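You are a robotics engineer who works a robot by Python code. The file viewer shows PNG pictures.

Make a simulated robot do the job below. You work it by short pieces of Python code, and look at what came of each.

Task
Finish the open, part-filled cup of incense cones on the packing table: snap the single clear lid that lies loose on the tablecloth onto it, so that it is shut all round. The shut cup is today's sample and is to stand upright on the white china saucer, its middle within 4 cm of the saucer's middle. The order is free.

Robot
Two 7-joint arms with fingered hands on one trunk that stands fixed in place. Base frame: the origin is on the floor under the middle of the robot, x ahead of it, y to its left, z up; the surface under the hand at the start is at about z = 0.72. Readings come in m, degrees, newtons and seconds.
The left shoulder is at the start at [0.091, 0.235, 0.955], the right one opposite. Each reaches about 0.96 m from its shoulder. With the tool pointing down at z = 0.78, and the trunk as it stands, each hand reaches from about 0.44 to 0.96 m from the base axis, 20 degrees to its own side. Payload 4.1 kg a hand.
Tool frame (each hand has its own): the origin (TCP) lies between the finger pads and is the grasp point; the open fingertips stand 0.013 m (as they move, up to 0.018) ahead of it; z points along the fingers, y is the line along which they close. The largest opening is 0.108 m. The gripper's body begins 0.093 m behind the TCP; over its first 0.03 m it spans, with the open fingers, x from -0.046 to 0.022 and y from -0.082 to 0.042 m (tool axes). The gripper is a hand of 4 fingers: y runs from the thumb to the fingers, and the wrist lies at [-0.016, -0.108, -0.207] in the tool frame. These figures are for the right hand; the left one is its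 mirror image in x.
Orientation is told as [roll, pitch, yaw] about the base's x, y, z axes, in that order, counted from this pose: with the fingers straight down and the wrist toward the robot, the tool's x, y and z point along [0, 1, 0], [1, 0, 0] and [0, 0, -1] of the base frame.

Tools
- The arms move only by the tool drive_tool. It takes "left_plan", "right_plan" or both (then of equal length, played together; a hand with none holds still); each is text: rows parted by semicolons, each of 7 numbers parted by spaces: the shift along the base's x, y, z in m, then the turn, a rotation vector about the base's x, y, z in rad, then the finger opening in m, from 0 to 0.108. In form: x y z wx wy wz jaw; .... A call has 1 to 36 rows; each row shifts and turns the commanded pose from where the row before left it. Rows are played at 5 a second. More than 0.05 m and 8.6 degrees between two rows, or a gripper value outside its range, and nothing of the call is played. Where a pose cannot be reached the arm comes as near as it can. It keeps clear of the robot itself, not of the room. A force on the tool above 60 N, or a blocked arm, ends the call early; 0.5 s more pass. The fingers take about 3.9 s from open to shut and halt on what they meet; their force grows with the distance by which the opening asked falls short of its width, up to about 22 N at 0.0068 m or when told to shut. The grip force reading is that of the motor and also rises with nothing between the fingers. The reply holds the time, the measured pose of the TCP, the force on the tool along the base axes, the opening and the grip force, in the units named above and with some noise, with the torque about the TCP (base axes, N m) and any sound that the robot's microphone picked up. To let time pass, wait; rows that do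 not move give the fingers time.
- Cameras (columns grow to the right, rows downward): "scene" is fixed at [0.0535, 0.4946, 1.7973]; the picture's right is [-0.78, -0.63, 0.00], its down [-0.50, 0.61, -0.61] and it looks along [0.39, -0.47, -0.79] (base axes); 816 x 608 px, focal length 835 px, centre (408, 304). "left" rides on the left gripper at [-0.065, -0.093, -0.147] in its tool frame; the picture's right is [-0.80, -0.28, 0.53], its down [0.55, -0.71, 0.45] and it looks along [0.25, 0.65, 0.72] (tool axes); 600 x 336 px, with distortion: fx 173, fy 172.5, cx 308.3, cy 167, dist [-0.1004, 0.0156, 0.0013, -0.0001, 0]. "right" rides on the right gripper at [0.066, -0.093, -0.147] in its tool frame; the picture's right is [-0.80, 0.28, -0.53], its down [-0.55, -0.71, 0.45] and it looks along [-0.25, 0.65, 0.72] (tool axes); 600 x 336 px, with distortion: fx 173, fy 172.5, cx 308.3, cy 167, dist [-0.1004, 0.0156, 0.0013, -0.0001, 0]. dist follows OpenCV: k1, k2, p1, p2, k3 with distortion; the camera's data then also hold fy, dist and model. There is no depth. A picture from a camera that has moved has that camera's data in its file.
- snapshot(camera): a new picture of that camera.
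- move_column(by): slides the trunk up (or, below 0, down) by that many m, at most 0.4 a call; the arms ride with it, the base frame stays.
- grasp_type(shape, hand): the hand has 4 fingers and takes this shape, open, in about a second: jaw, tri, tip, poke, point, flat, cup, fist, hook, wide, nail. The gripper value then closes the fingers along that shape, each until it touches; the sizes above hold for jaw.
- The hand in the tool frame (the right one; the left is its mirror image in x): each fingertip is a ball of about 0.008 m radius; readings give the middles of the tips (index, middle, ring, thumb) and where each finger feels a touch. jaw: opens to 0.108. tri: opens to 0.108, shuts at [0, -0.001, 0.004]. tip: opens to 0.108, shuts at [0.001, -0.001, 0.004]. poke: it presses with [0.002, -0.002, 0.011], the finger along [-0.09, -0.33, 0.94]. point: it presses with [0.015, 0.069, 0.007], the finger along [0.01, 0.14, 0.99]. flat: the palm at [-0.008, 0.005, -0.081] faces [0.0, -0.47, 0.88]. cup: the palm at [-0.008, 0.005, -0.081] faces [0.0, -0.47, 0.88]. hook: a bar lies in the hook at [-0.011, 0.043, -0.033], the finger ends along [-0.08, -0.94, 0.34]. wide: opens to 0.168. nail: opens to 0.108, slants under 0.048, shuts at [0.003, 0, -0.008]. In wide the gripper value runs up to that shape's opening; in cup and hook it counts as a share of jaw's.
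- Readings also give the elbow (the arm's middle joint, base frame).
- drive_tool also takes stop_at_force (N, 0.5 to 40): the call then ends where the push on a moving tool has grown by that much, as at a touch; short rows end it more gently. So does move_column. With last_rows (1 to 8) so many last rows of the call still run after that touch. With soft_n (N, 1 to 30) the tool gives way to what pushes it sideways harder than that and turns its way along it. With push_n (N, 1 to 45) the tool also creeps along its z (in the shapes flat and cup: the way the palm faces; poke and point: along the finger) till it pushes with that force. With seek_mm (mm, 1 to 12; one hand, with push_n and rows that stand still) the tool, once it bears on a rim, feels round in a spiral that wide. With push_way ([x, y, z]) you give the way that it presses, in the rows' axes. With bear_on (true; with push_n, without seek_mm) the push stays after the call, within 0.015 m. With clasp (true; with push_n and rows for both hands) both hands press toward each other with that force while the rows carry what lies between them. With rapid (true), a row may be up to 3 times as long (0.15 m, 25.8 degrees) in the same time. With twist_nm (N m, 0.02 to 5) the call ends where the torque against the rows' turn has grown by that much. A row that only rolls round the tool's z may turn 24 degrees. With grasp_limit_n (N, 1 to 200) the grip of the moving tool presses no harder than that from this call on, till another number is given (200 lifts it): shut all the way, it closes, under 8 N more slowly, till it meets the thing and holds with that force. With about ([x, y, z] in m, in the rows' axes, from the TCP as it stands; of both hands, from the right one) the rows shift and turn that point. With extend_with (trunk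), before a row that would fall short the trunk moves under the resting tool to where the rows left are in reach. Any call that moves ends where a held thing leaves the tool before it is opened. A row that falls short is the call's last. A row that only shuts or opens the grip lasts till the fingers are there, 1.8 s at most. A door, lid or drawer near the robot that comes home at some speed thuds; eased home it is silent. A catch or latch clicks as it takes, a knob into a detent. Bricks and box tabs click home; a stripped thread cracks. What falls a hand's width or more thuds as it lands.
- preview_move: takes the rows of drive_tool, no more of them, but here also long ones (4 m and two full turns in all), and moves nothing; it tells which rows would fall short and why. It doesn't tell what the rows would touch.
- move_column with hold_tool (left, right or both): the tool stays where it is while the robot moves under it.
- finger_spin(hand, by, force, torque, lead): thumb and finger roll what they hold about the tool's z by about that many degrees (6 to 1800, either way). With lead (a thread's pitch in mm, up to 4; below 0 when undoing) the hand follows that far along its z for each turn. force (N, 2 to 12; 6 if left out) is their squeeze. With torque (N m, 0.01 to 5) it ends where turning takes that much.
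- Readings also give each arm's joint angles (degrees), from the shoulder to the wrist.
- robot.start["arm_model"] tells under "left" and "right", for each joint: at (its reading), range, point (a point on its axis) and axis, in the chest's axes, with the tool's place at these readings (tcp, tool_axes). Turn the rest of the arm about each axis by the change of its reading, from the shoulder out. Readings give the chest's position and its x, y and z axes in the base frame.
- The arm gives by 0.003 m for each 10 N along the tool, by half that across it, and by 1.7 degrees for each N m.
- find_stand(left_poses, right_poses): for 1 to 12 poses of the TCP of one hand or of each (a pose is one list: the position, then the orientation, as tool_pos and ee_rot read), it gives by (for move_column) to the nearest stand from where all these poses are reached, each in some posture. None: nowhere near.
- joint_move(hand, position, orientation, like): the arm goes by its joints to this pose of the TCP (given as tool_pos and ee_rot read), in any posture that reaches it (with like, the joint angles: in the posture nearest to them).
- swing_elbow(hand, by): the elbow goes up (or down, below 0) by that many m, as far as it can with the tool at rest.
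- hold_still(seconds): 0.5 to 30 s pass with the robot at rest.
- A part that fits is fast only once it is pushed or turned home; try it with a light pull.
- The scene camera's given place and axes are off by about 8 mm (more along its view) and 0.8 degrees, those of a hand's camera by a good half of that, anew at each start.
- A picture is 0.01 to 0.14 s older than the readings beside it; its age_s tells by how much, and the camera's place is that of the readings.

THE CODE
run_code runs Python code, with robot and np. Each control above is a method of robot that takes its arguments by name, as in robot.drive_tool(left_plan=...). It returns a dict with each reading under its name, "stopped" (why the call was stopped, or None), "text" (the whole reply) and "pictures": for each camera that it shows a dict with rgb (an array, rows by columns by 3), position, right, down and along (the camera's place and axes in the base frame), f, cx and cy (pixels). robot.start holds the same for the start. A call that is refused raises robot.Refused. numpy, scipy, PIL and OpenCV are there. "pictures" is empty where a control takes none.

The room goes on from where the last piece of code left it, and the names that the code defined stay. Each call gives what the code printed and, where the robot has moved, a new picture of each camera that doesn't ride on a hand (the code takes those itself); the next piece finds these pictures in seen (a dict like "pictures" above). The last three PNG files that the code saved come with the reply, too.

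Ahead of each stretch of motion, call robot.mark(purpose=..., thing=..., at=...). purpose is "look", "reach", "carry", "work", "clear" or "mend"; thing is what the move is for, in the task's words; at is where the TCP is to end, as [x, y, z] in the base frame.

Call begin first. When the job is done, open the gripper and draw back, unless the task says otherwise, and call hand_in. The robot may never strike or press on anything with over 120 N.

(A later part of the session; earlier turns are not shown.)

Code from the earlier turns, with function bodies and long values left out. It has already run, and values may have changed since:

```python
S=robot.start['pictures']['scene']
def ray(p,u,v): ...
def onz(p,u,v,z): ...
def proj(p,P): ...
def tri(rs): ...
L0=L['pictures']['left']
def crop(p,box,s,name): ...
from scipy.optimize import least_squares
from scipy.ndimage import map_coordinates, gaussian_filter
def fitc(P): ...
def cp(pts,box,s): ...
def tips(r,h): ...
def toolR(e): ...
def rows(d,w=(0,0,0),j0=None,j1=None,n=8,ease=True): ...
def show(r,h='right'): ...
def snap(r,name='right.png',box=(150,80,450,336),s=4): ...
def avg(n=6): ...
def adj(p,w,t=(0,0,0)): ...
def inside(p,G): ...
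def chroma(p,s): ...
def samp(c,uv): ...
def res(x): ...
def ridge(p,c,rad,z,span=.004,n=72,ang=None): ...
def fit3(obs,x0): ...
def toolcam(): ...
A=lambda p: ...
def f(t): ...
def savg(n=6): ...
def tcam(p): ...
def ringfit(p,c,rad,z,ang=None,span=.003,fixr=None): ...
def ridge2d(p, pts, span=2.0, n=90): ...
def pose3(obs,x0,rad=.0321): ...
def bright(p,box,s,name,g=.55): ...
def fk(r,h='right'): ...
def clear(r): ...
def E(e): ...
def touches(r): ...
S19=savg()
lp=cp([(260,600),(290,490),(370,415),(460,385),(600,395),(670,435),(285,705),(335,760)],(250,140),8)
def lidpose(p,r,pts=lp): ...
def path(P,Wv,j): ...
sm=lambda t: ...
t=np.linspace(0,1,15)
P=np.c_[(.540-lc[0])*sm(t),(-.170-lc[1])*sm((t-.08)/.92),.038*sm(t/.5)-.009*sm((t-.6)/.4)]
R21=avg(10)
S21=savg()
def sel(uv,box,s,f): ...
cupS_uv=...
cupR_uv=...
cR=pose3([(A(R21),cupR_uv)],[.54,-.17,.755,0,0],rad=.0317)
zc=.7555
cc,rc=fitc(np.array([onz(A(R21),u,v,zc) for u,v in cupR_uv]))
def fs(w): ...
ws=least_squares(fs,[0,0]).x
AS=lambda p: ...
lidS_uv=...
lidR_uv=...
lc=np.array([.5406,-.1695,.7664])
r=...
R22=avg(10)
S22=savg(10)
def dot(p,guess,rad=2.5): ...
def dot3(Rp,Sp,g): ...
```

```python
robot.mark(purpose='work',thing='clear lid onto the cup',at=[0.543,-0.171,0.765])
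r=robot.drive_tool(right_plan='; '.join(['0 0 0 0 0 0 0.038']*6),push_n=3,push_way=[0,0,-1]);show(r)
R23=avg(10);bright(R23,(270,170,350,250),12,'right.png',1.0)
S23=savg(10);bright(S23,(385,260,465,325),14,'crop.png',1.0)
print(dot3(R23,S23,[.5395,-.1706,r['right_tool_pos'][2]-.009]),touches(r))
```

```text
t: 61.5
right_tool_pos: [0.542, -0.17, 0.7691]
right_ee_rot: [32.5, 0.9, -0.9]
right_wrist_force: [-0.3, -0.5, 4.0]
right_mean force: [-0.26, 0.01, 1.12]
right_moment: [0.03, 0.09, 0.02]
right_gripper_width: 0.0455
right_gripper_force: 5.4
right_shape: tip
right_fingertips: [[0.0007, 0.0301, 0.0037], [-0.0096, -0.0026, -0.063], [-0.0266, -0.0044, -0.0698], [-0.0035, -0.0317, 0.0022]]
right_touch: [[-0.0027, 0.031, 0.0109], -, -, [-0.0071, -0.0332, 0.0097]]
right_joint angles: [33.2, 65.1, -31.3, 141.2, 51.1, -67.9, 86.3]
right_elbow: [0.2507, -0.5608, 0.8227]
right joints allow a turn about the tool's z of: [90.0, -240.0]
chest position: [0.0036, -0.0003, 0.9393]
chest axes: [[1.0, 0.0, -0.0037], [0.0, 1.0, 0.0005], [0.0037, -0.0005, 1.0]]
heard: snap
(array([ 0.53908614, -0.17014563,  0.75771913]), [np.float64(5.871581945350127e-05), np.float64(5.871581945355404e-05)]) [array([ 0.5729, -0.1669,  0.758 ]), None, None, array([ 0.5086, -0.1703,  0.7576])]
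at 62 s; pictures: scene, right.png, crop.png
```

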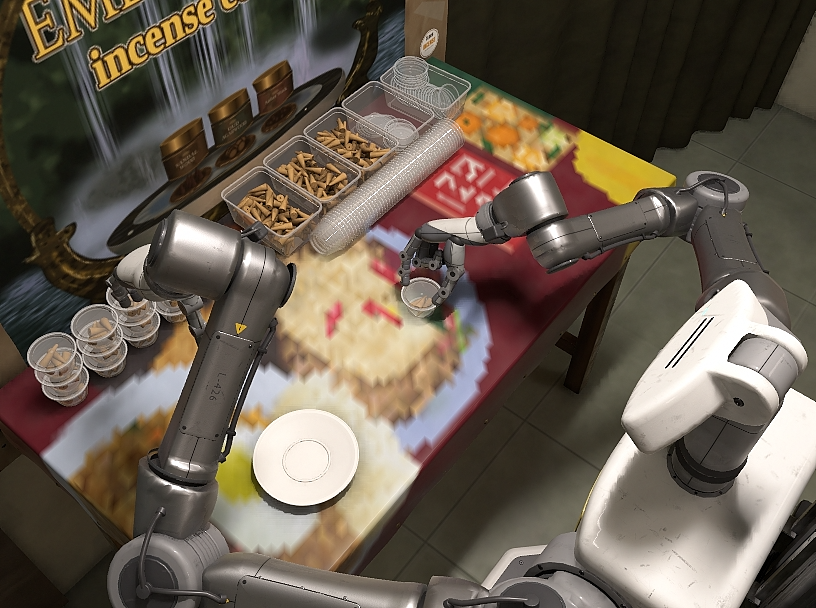

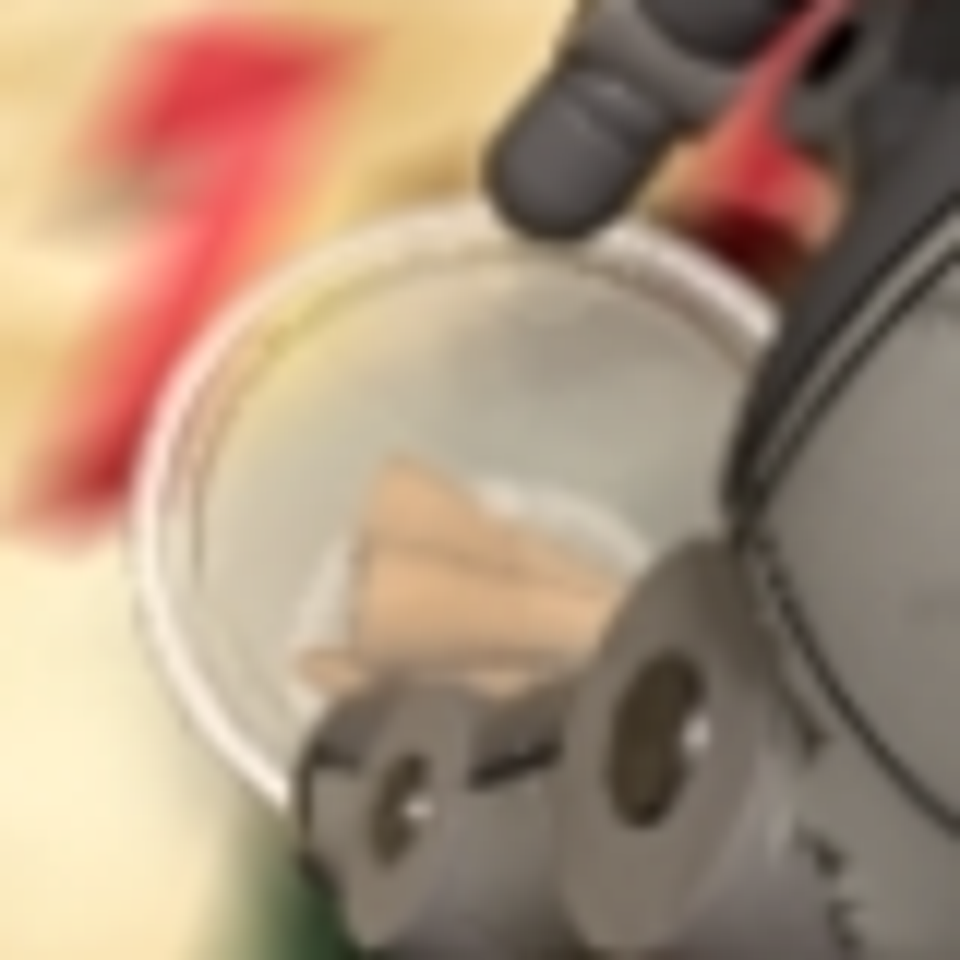

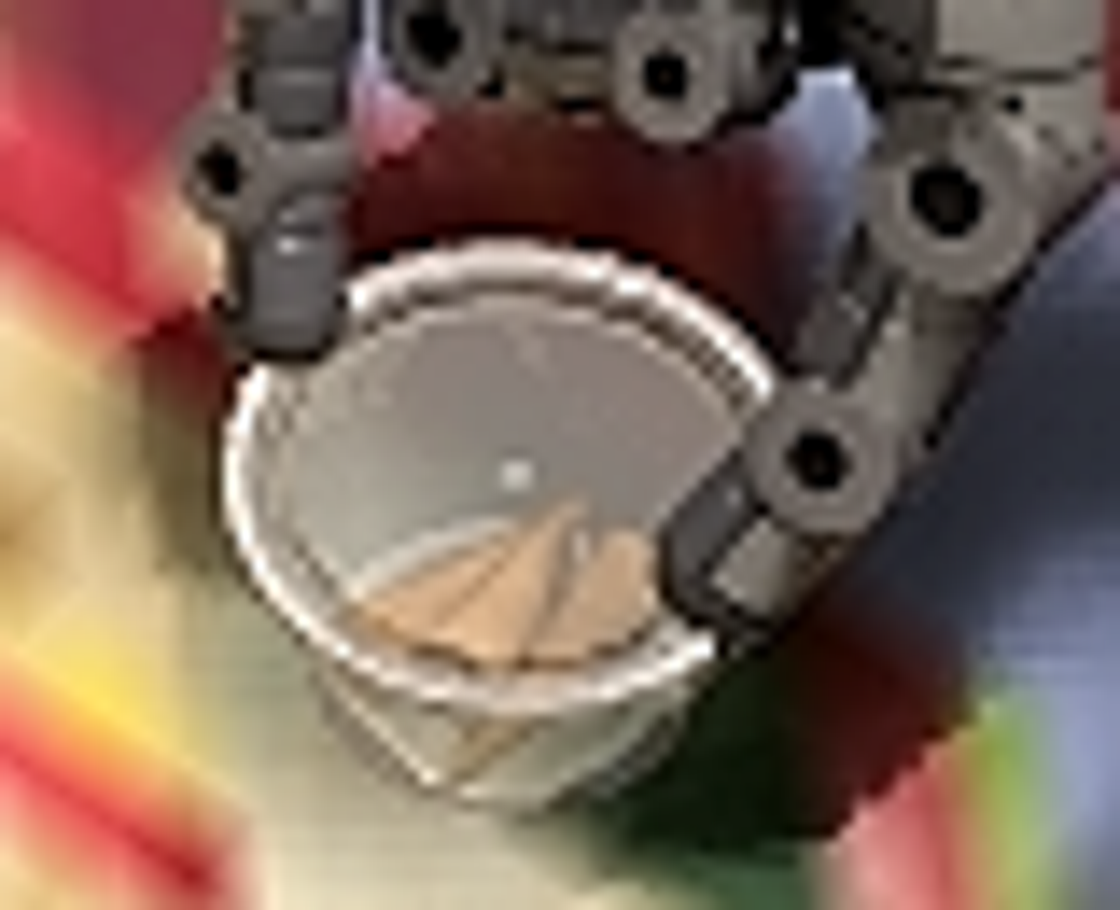

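```python
r=robot.drive_tool(right_plan='; '.join(['0 0 0 0 0 0 0.038']*6),push_n=10,push_way=[0,0,-1]);show(r)
R24=avg(8);S24=savg(8);print(dot3(R24,S24,[.5392,-.1702,.7572]),touches(r))
bright(S24,(385,260,465,325),14,'left.png',1.0)
r=robot.drive_tool(right_plan='0 0 0.001 0 0 0 0.038; 0 0 0.002 0 0 0 0.038; 0 0 0.002 0 0 0 0.038; 0 0 0.003 0 0 0 0.038; 0 0 0.002 0 0 0 0.038');show(r)
R25=avg(10);bright(R25,(270,170,350,250),12,'right.png',1.0)
S25=savg(10);bright(S25,(385,260,465,325),14,'crop.png',1.0)
print(dot3(R25,S25,[.5395,-.1706,r['right_tool_pos'][2]-.010]),touches(r))
```

```text
t: 62.9
right_tool_pos: [0.542, -0.17, 0.7687]
right_ee_rot: [32.5, 0.9, -0.9]
right_wrist_force: [0.2, 0.1, 9.2]
right_mean force: [-0.02, 0.02, 8.7]
right_moment: [0.0, 0.22, -0.02]
right_gripper_width: 0.046
right_gripper_force: 5.9
right_shape: tip
right_fingertips: [[0.0007, 0.0301, 0.0037], [-0.0096, -0.0026, -0.063], [-0.0266, -0.0044, -0.0698], [-0.0035, -0.0317, 0.0022]]
right_touch: [[-0.0029, 0.0315, 0.0109], -, -, [-0.0069, -0.0329, 0.0097]]
right_joint angles: [33.2, 65.0, -31.3, 141.1, 51.1, -67.7, 86.2]
right_elbow: [0.2507, -0.5608, 0.8227]
right joints allow a turn about the tool's z of: [90.0, -240.0]
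chest position: [0.003, -0.0005, 0.941]
chest axes: [[1.0, 0.0, -0.0031], [0.0, 1.0, 0.0003], [0.0031, -0.0003, 1.0]]
(array([ 0.53908552, -0.16973556,  0.7580852 ]), [np.float64(1.610944790448024e-05), np.float64(1.6109447904455835e-05)]) [array([ 0.5734, -0.1671,  0.7575]), None, None, array([ 0.5089, -0.1701,  0.7573])]
t: 64.3
right_tool_pos: [0.545, -0.1691, 0.7733]
right_ee_rot: [32.3, 0.8, -1.0]
right_wrist_force: [-0.1, 1.0, -0.6]
right_moment: [0.0, -0.04, -0.01]
right_gripper_width: 0.0461
right_gripper_force: 6.3
right_shape: tip
right_fingertips: [[0.0007, 0.0301, 0.0037], [-0.0096, -0.0026, -0.063], [-0.0266, -0.0044, -0.0698], [-0.0035, -0.0317, 0.0022]]
right_touch: [[-0.0033, 0.0309, 0.0109], -, -, [-0.0066, -0.0346, 0.0096]]
right_joint angles: [33.7, 65.3, -31.0, 141.2, 51.8, -68.1, 86.3]
right_elbow: [0.2517, -0.5639, 0.8267]
right joints allow a turn about the tool's z of: [90.0, -240.0]
chest position: [0.0043, -0.0008, 0.9407]
chest axes: [[1.0, 0.0, -0.0041], [0.0, 1.0, 0.0006], [0.0041, -0.0006, 1.0]]
(array([ 0.54059869, -0.17072866,  0.76183481]), [np.float64(0.00034678583005381795), np.float64(0.0003467858300537325)]) [array([ 0.5758, -0.1666,  0.7619]), None, None, array([ 0.5102, -0.1689,  0.7621])]
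at 64 s; pictures: scene, left.png, right.png, crop.png
```

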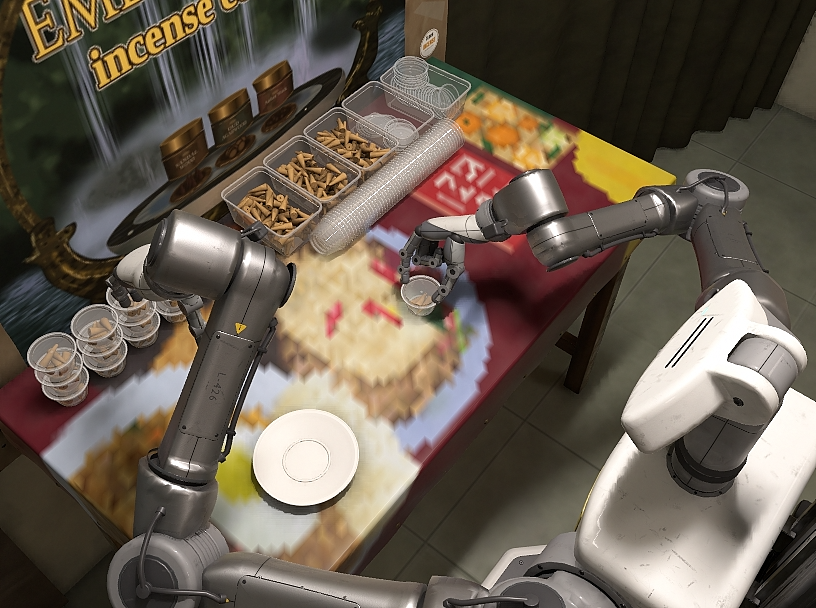

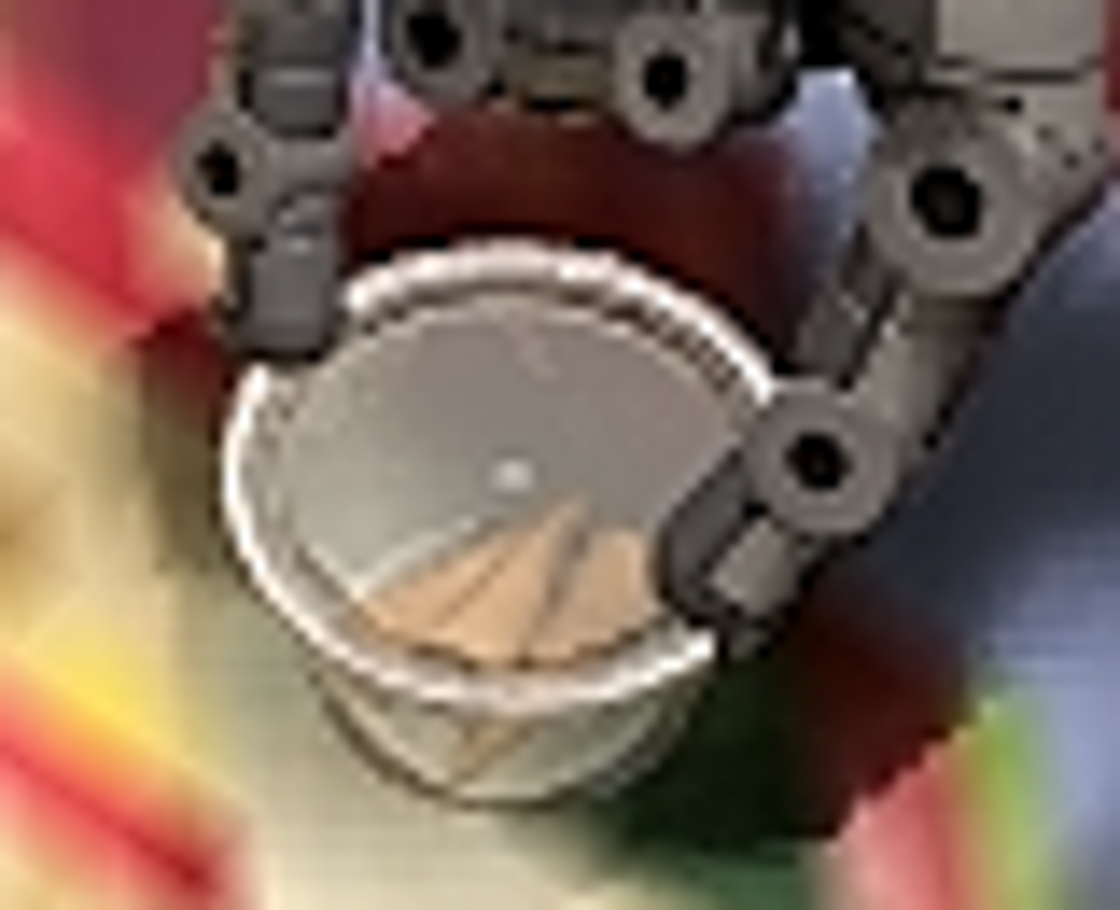

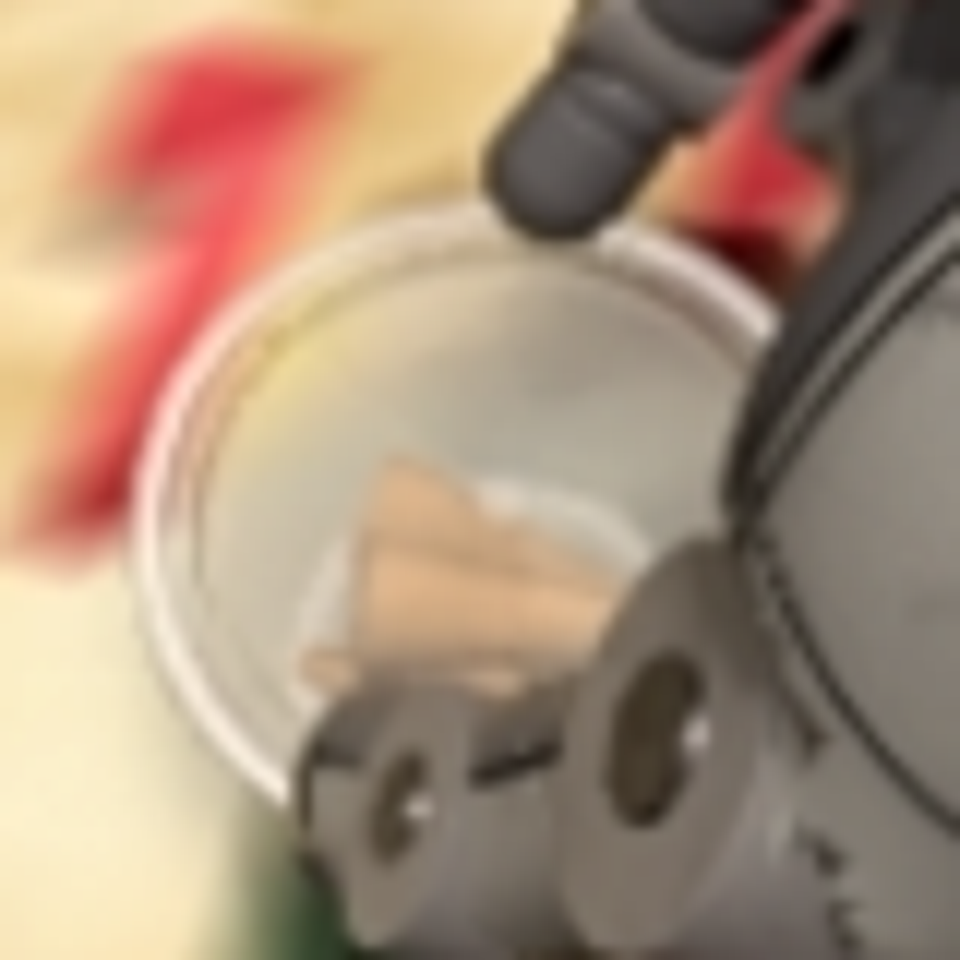

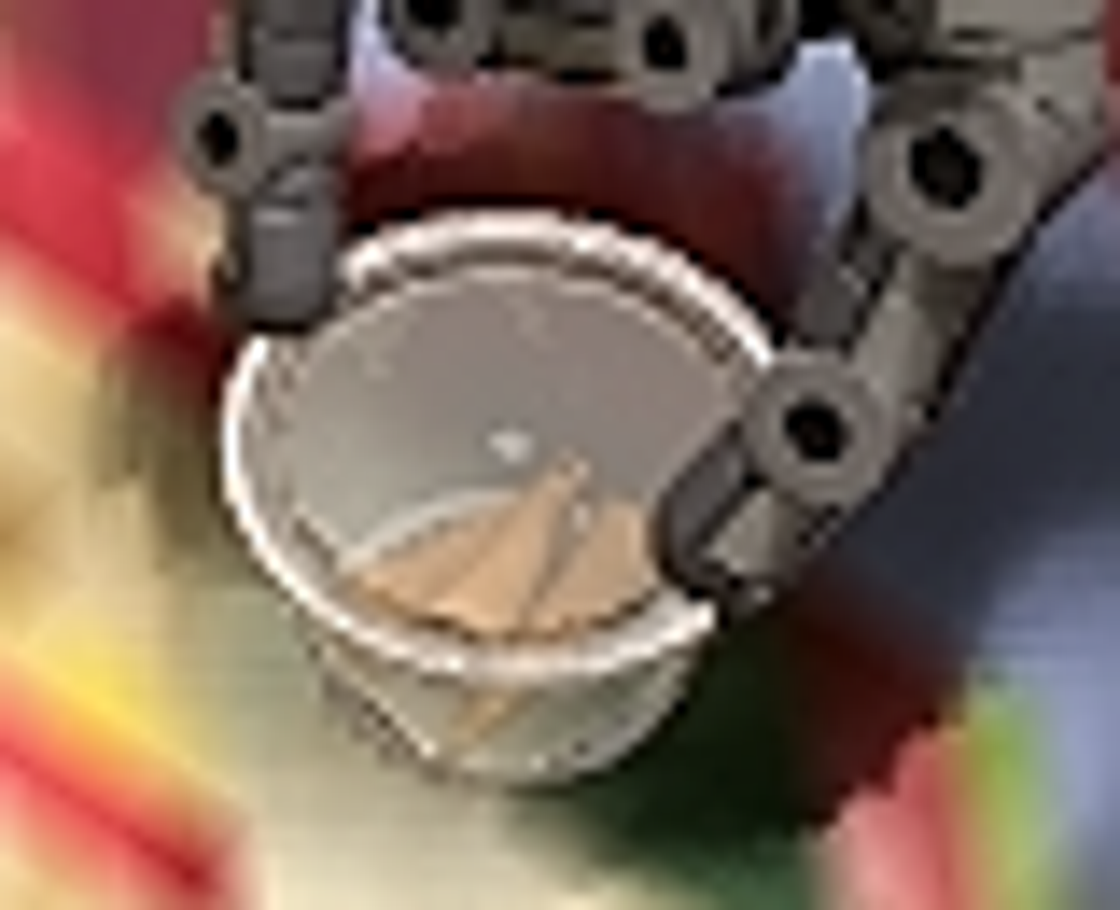

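```python
inner=cp([(315,430),(470,293),(603,410),(450,551),(355,338),(565,328),(560,508),(350,518)],(230,390),6)
outer=cp([(138,425),(485,114),(776,385),(430,694),(235,200),(690,190),(690,590),(215,615)],(230,390),6)
for z in(.724,.728): print('inner',z,fitc(np.array([onz(AS(S),u,v,z) for u,v in inner])))
for z in(.735,.74,.745): print('outer',z,fitc(np.array([onz(AS(S),u,v,z) for u,v in outer])))
print('left cam',onz(L0,878/2,655/2,.727))
print('table edge',[onz(AS(S),u,v,.72).round(3) for u,v in((420,465),(560,305),(330,570))])
for yaw in(0,.4,.6):
    pv=robot.preview_move(right_plan="0 0.01 0.035 0 0 0 0.038; -0.045 0.31 0 0 0 %f 0.038; 0 0 -0.035 0 0 0 0.038"%yaw);print(yaw,pv['text'])
print(pv.keys())
```

```text
inner 0.724 (array([0.49687998, 0.14795966]), np.float64(0.03389925272937866))
inner 0.728 (array([0.49522758, 0.14925153]), np.float64(0.03377291618701512))
outer 0.735 (array([0.49768913, 0.14649406]), np.float64(0.07535345565132431))
outer 0.74 (array([0.49559843, 0.14813252]), np.float64(0.07499878439249114))
outer 0.745 (array([0.49350774, 0.14977097]), np.float64(0.07464411313366069))
left cam [0.49623507 0.14699923 0.727     ]
table edge [array([0.367, 0.051, 0.72 ]), array([ 0.366, -0.318,  0.72 ]), array([0.366, 0.244, 0.72 ])]
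0 every row is in reach
right fingertips at the last pose, as now bent (base frame): [[0.527, 0.153, 0.77], [0.494, 0.109, 0.821], [0.492, 0.09, 0.819], [0.465, 0.15, 0.769]]
0.4 every row is in reach
right fingertips at the last pose, as now bent (base frame): [[0.524, 0.164, 0.77], [0.511, 0.111, 0.821], [0.516, 0.092, 0.819], [0.468, 0.137, 0.769]]
0.6 every row is in reach
right fingertips at the last pose, as now bent (base frame): [[0.52, 0.169, 0.77], [0.518, 0.115, 0.821], [0.527, 0.097, 0.819], [0.471, 0.132, 0.769]]
dict_keys(['stopped', 'text', 'every row is in reach', 'right fingertips at the last pose, as now bent (base frame)', 'pictures'])
at 64 s; pictures: scene
```

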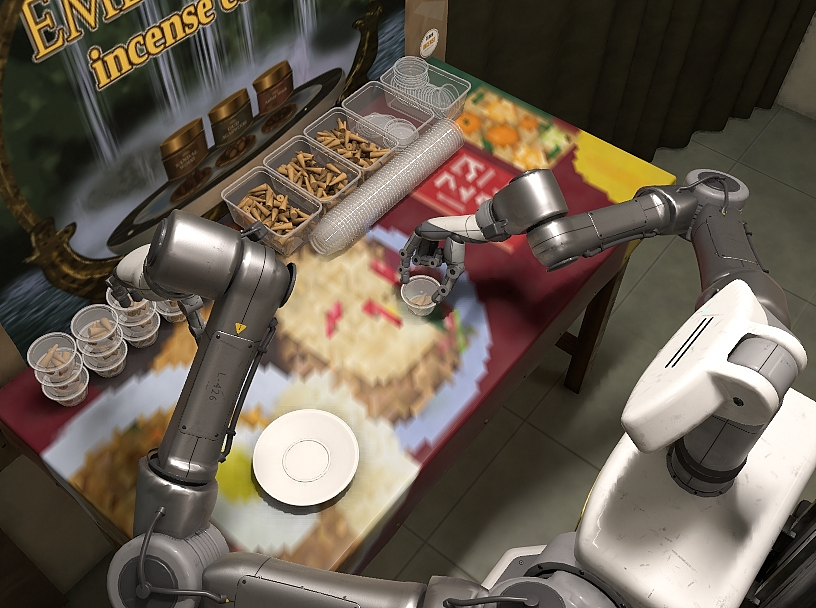

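```python
lc=np.array([.5415,-.1700,.762]);off=lc-np.array(r['right_tool_pos']);offT=toolR(r['right_ee_rot']).T@off
robot.mark(purpose='carry',thing='shut cup to the white china saucer',at=[0.499,0.150,0.776])
t=np.linspace(0,1,13)
P=np.c_[-.018*sm(t),.16*sm((t-.05)/.95),.045*sm(t/.6)]
r=robot.drive_tool(right_plan=path(P,np.outer(sm(t),[0,0,.3]),.038),about=list(off));show(r);clear(r)
if r['stopped'] is None and r['right_elbow'][2]>.835:
    off=toolR(r['right_ee_rot'])@offT;d=np.array([.496,.148,.785])-(np.array(r['right_tool_pos'])+off)
    P=np.c_[d[0]*sm(t/.9),d[1]*sm(t/.9),d[2]*sm((t-.55)/.45)]
    r=robot.drive_tool(right_plan=path(P,np.outer(sm(t/.9),[0,0,.3]),.038),about=list(off));show(r);clear(r)
R26=avg(6);bright(R26,(200,110,400,310),5,'right.png',1.0)
```

```text
t: 67.0
right_tool_pos: [0.5244, -0.0088, 0.8182]
right_ee_rot: [32.4, 1.0, 16.4]
right_wrist_force: [-0.4, -0.4, -0.1]
right_moment: [0.03, 0.01, 0.02]
right_gripper_width: 0.0461
right_gripper_force: 5.8
right_shape: tip
right_fingertips: [[0.0007, 0.0301, 0.0037], [-0.0096, -0.0026, -0.063], [-0.0266, -0.0044, -0.0698], [-0.0035, -0.0317, 0.0022]]
right_touch: [[-0.0029, 0.0318, 0.0109], -, -, [-0.0079, -0.0344, 0.0103]]
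right_joint angles: [55.2, 47.2, -42.5, 137.4, 56.8, -76.0, 85.6]
right_elbow: [0.3831, -0.4544, 0.8322]
right joints allow a turn about the tool's z of: [90.0, -240.0]
chest position: [0.0046, -0.0003, 0.9408]
chest axes: [[1.0, 0.0, -0.0044], [0.0, 1.0, 0.0001], [0.0044, -0.0001, 1.0]]
tcp [ 0.522 -0.008  0.821] wrist [ 0.455 -0.156  0.989] forearm end [ 0.398 -0.147  0.959] housing end [ 0.354 -0.14   0.937] elbow [ 0.383 -0.453  0.833]
at 67 s; pictures: scene, right.png
```

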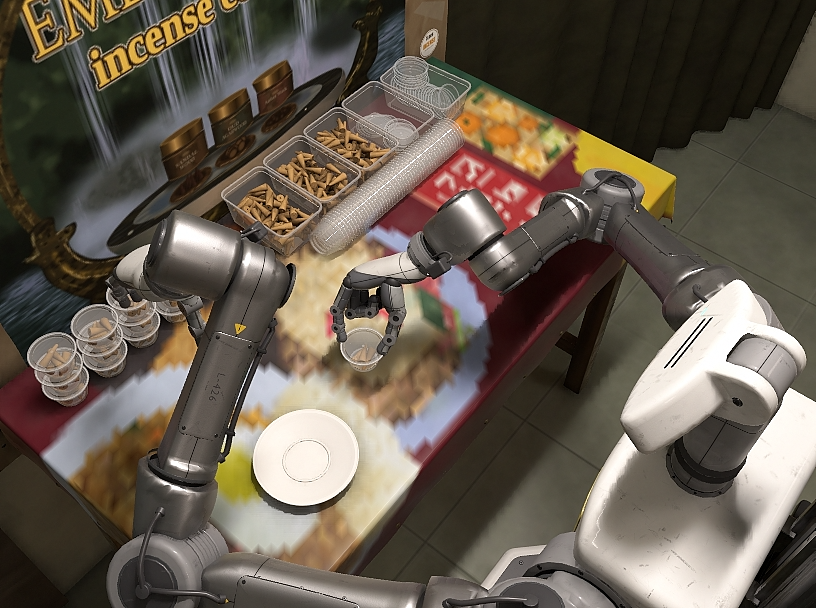

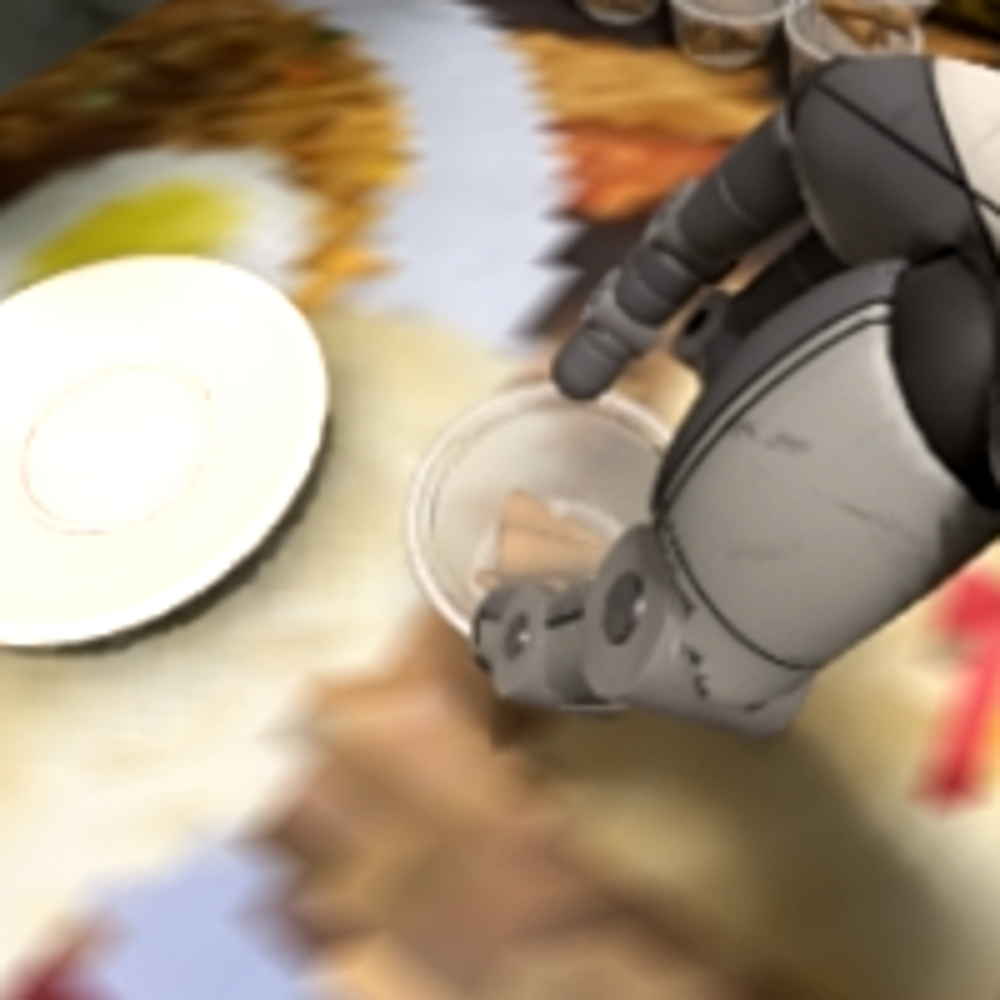

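```python
inR=cp([(25,460),(150,366),(211,410),(95,531),(60,398),(180,490),(45,515)],(200,110),5)
print(fit3([(A(R26),inR),(AS(S),inner)],[.496,.148,.727,.034]))
r=robot.swing_elbow(hand='right',by=0.06);print(r['stopped'],r['right_elbow'],r['right_gripper_force'],r['right_tool_pos'])
if r['stopped'] is None and r['right_elbow'][2]>.86:
    off=toolR(r['right_ee_rot'])@offT;d=np.array([.496,.148,.780])-(np.array(r['right_tool_pos'])+off)
    P=np.c_[d[0]*sm(t/.9),d[1]*sm(t/.9),d[2]*sm((t-.55)/.45)]
    r=robot.drive_tool(right_plan=path(P,np.outer(sm(t/.9),[0,0,.3]),.038),about=list(off));show(r);clear(r)
R27=avg(6);bright(R27,(200,110,400,310),5,'right.png',1.0)
S27=savg();bright(S27,(230,370,390,520),7,'crop.png',1.3)
```

```text
(array([0.497 , 0.148 , 0.724 , 0.0334]), np.float64(0.0005444560976744922))
None [0.3811, -0.4776, 0.8936] 6.1 [0.5243, -0.0087, 0.8185]
t: 71.2
right_tool_pos: [0.4988, 0.1501, 0.7905]
right_ee_rot: [32.1, 1.0, 33.3]
right_wrist_force: [0.9, 0.2, -0.3]
right_moment: [0.0, 0.01, 0.01]
right_gripper_width: 0.0461
right_gripper_force: 5.9
right_shape: tip
right_fingertips: [[0.0007, 0.0301, 0.0037], [-0.0096, -0.0026, -0.063], [-0.0266, -0.0044, -0.0698], [-0.0035, -0.0317, 0.0022]]
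right_touch: [[-0.0029, 0.0309, 0.0112], -, -, [-0.0072, -0.0346, 0.0114]]
right_joint angles: [70.9, 33.1, -62.8, 124.4, 55.6, -62.1, 83.8]
right_elbow: [0.4499, -0.3436, 0.8733]
right joints allow a turn about the tool's z of: [110.0, -170.0]
chest position: [0.0054, 0.0, 0.9407]
chest axes: [[1.0, 0.0, -0.0046], [0.0, 1.0, -0.0006], [0.0046, 0.0006, 1.0]]
tcp [0.495 0.151 0.793] wrist [ 0.475 -0.01   0.961] forearm end [ 0.417 -0.017  0.933] housing end [ 0.372 -0.021  0.911] elbow [ 0.452 -0.341  0.874]
at 71 s; pictures: scene, right.png, crop.png
```

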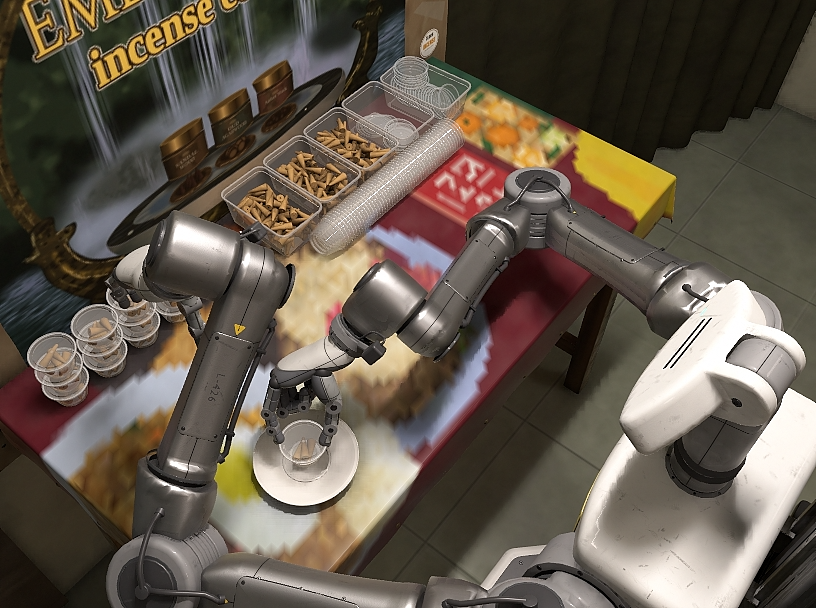

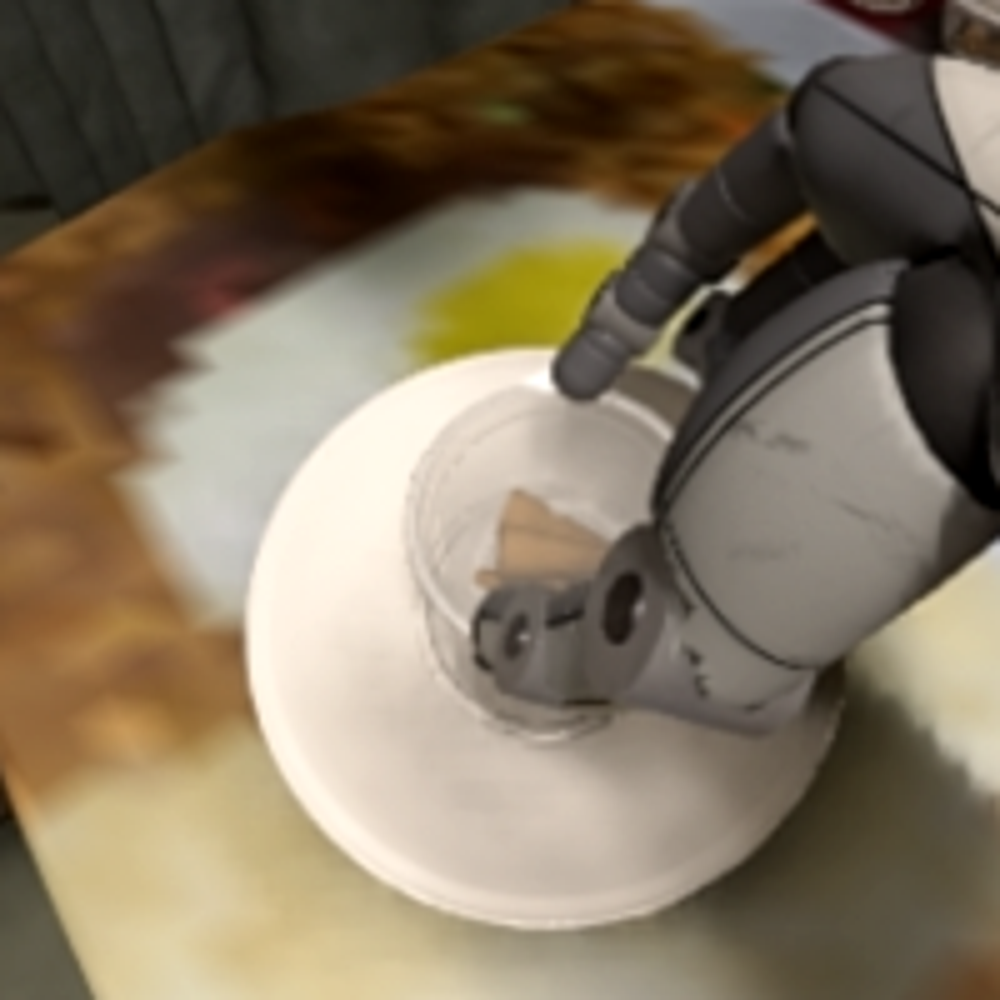

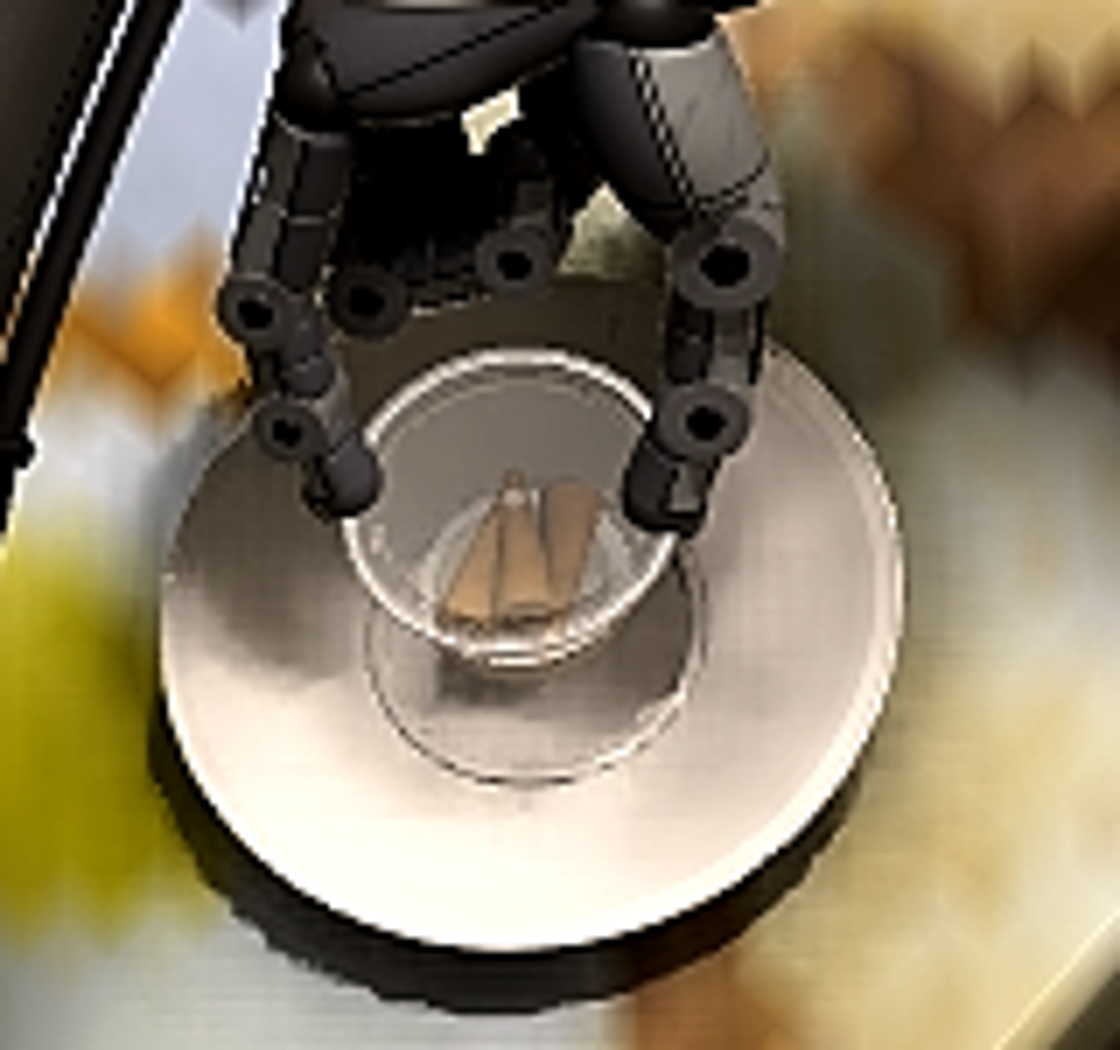

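```python
pl=rows([0,0,-.010],j0=.038,j1=.038,n=3,ease=False)+'; '+rows([0,0,-.012],j0=.038,j1=.038,n=10,ease=False)
r=robot.drive_tool(right_plan=pl,stop_at_force=2);show(r)
S28=savg();bright(S28,(230,370,390,520),7,'crop.png',1.3)
```

```text
t: 73.9
right_tool_pos: [0.4977, 0.1512, 0.7747]
right_ee_rot: [32.2, 1.1, 33.8]
right_wrist_force: [1.0, -1.8, -0.4]
right_moment: [0.03, -0.02, 0.0]
right_gripper_width: 0.0461
right_gripper_force: 6.0
right_shape: tip
right_fingertips: [[0.0007, 0.0301, 0.0037], [-0.0096, -0.0026, -0.063], [-0.0266, -0.0044, -0.0698], [-0.0035, -0.0317, 0.0022]]
right_touch: [[-0.004, 0.0303, 0.0112], -, -, [-0.0079, -0.0339, 0.0097]]
right_joint angles: [69.3, 32.7, -63.8, 123.9, 54.1, -61.2, 82.8]
right_elbow: [0.4466, -0.3426, 0.8626]
right joints allow a turn about the tool's z of: [110.0, -180.0]
chest position: [0.0054, 0.0001, 0.9407]
chest axes: [[1.0, 0.0, -0.0046], [0.0, 1.0, -0.0006], [0.0046, 0.0006, 1.0]]
stopped in row 11 (right hand): the force on the tool changed by as much as was asked; the commanded pose now lies on the row's line, as far along as the tool got
at 74 s; pictures: scene, crop.png
```

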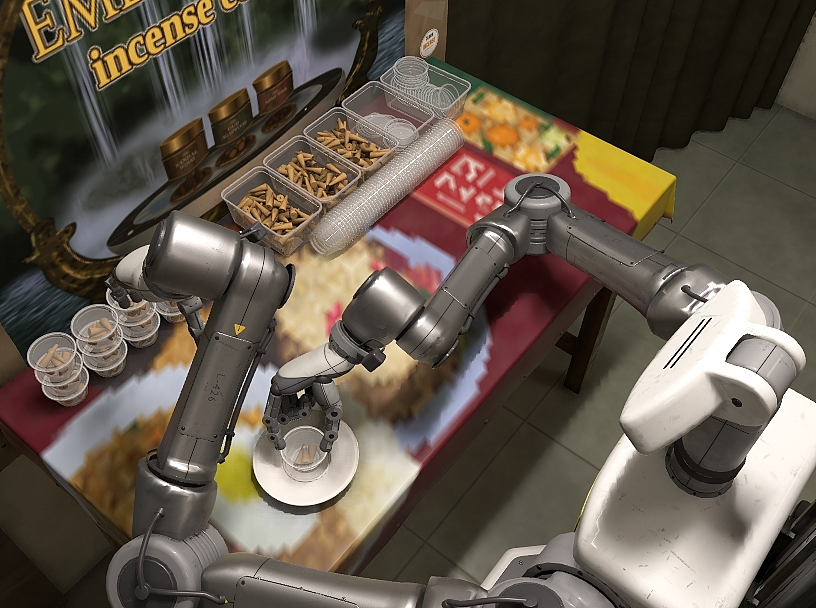

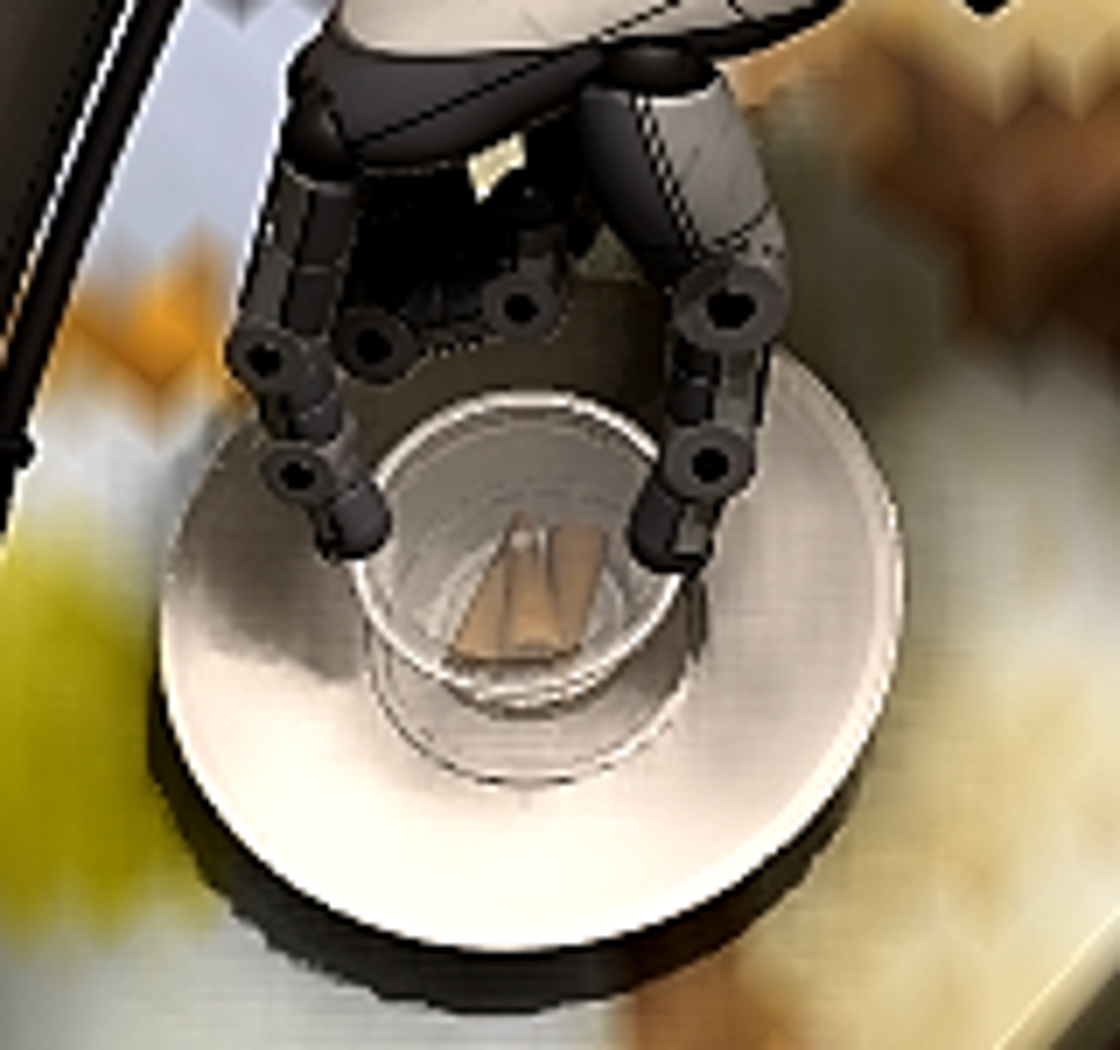

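```python
robot.mark(purpose='clear',thing='shut cup on the saucer',at=[0.52,0.03,0.89])
t=np.linspace(0,1,10)
P=np.c_[.022*sm((t-.15)/.85),-.12*sm((t-.15)/.85),.115*sm(t/.9)]
r=robot.drive_tool(right_plan='0 0 0 0 0 0 0.072; '+path(P,np.zeros((10,3)),np.linspace(.072,.10,10)));show(r)
S29=savg(12);bright(S29,(245,400,370,515),9,'crop.png',1.5)
R29=avg(8);uv=proj(A(R29),[.496,.148,.745])[0].astype(int);bright(R29,(uv[0]-60,uv[1]-55,uv[0]+60,min(336,uv[1]+55)),9,'right.png',1.8)
```

```text
t: 77.6
right_tool_pos: [0.5205, 0.0311, 0.8883]
right_ee_rot: [32.2, 1.0, 33.8]
right_wrist_force: [-1.0, 1.1, 0.5]
right_moment: [-0.01, -0.03, -0.02]
right_gripper_width: 0.1041
right_gripper_force: 0.0
right_shape: tip
right_fingertips: [[-0.0003, 0.0587, 0.0039], [-0.009, -0.004, -0.051], [-0.0271, -0.0081, -0.0609], [-0.0078, -0.0579, 0.0025]]
right_joint angles: [74.1, 51.9, -49.3, 128.4, 80.9, -62.2, 71.2]
right_elbow: [0.4139, -0.4437, 0.9477]
right joints allow a turn about the tool's z of: [150.0, -220.0]
chest position: [0.0054, -0.0004, 0.9407]
chest axes: [[1.0, 0.0, -0.0046], [0.0, 1.0, -0.0001], [0.0046, 0.0001, 1.0]]
at 78 s; pictures: scene, crop.png, right.png
```

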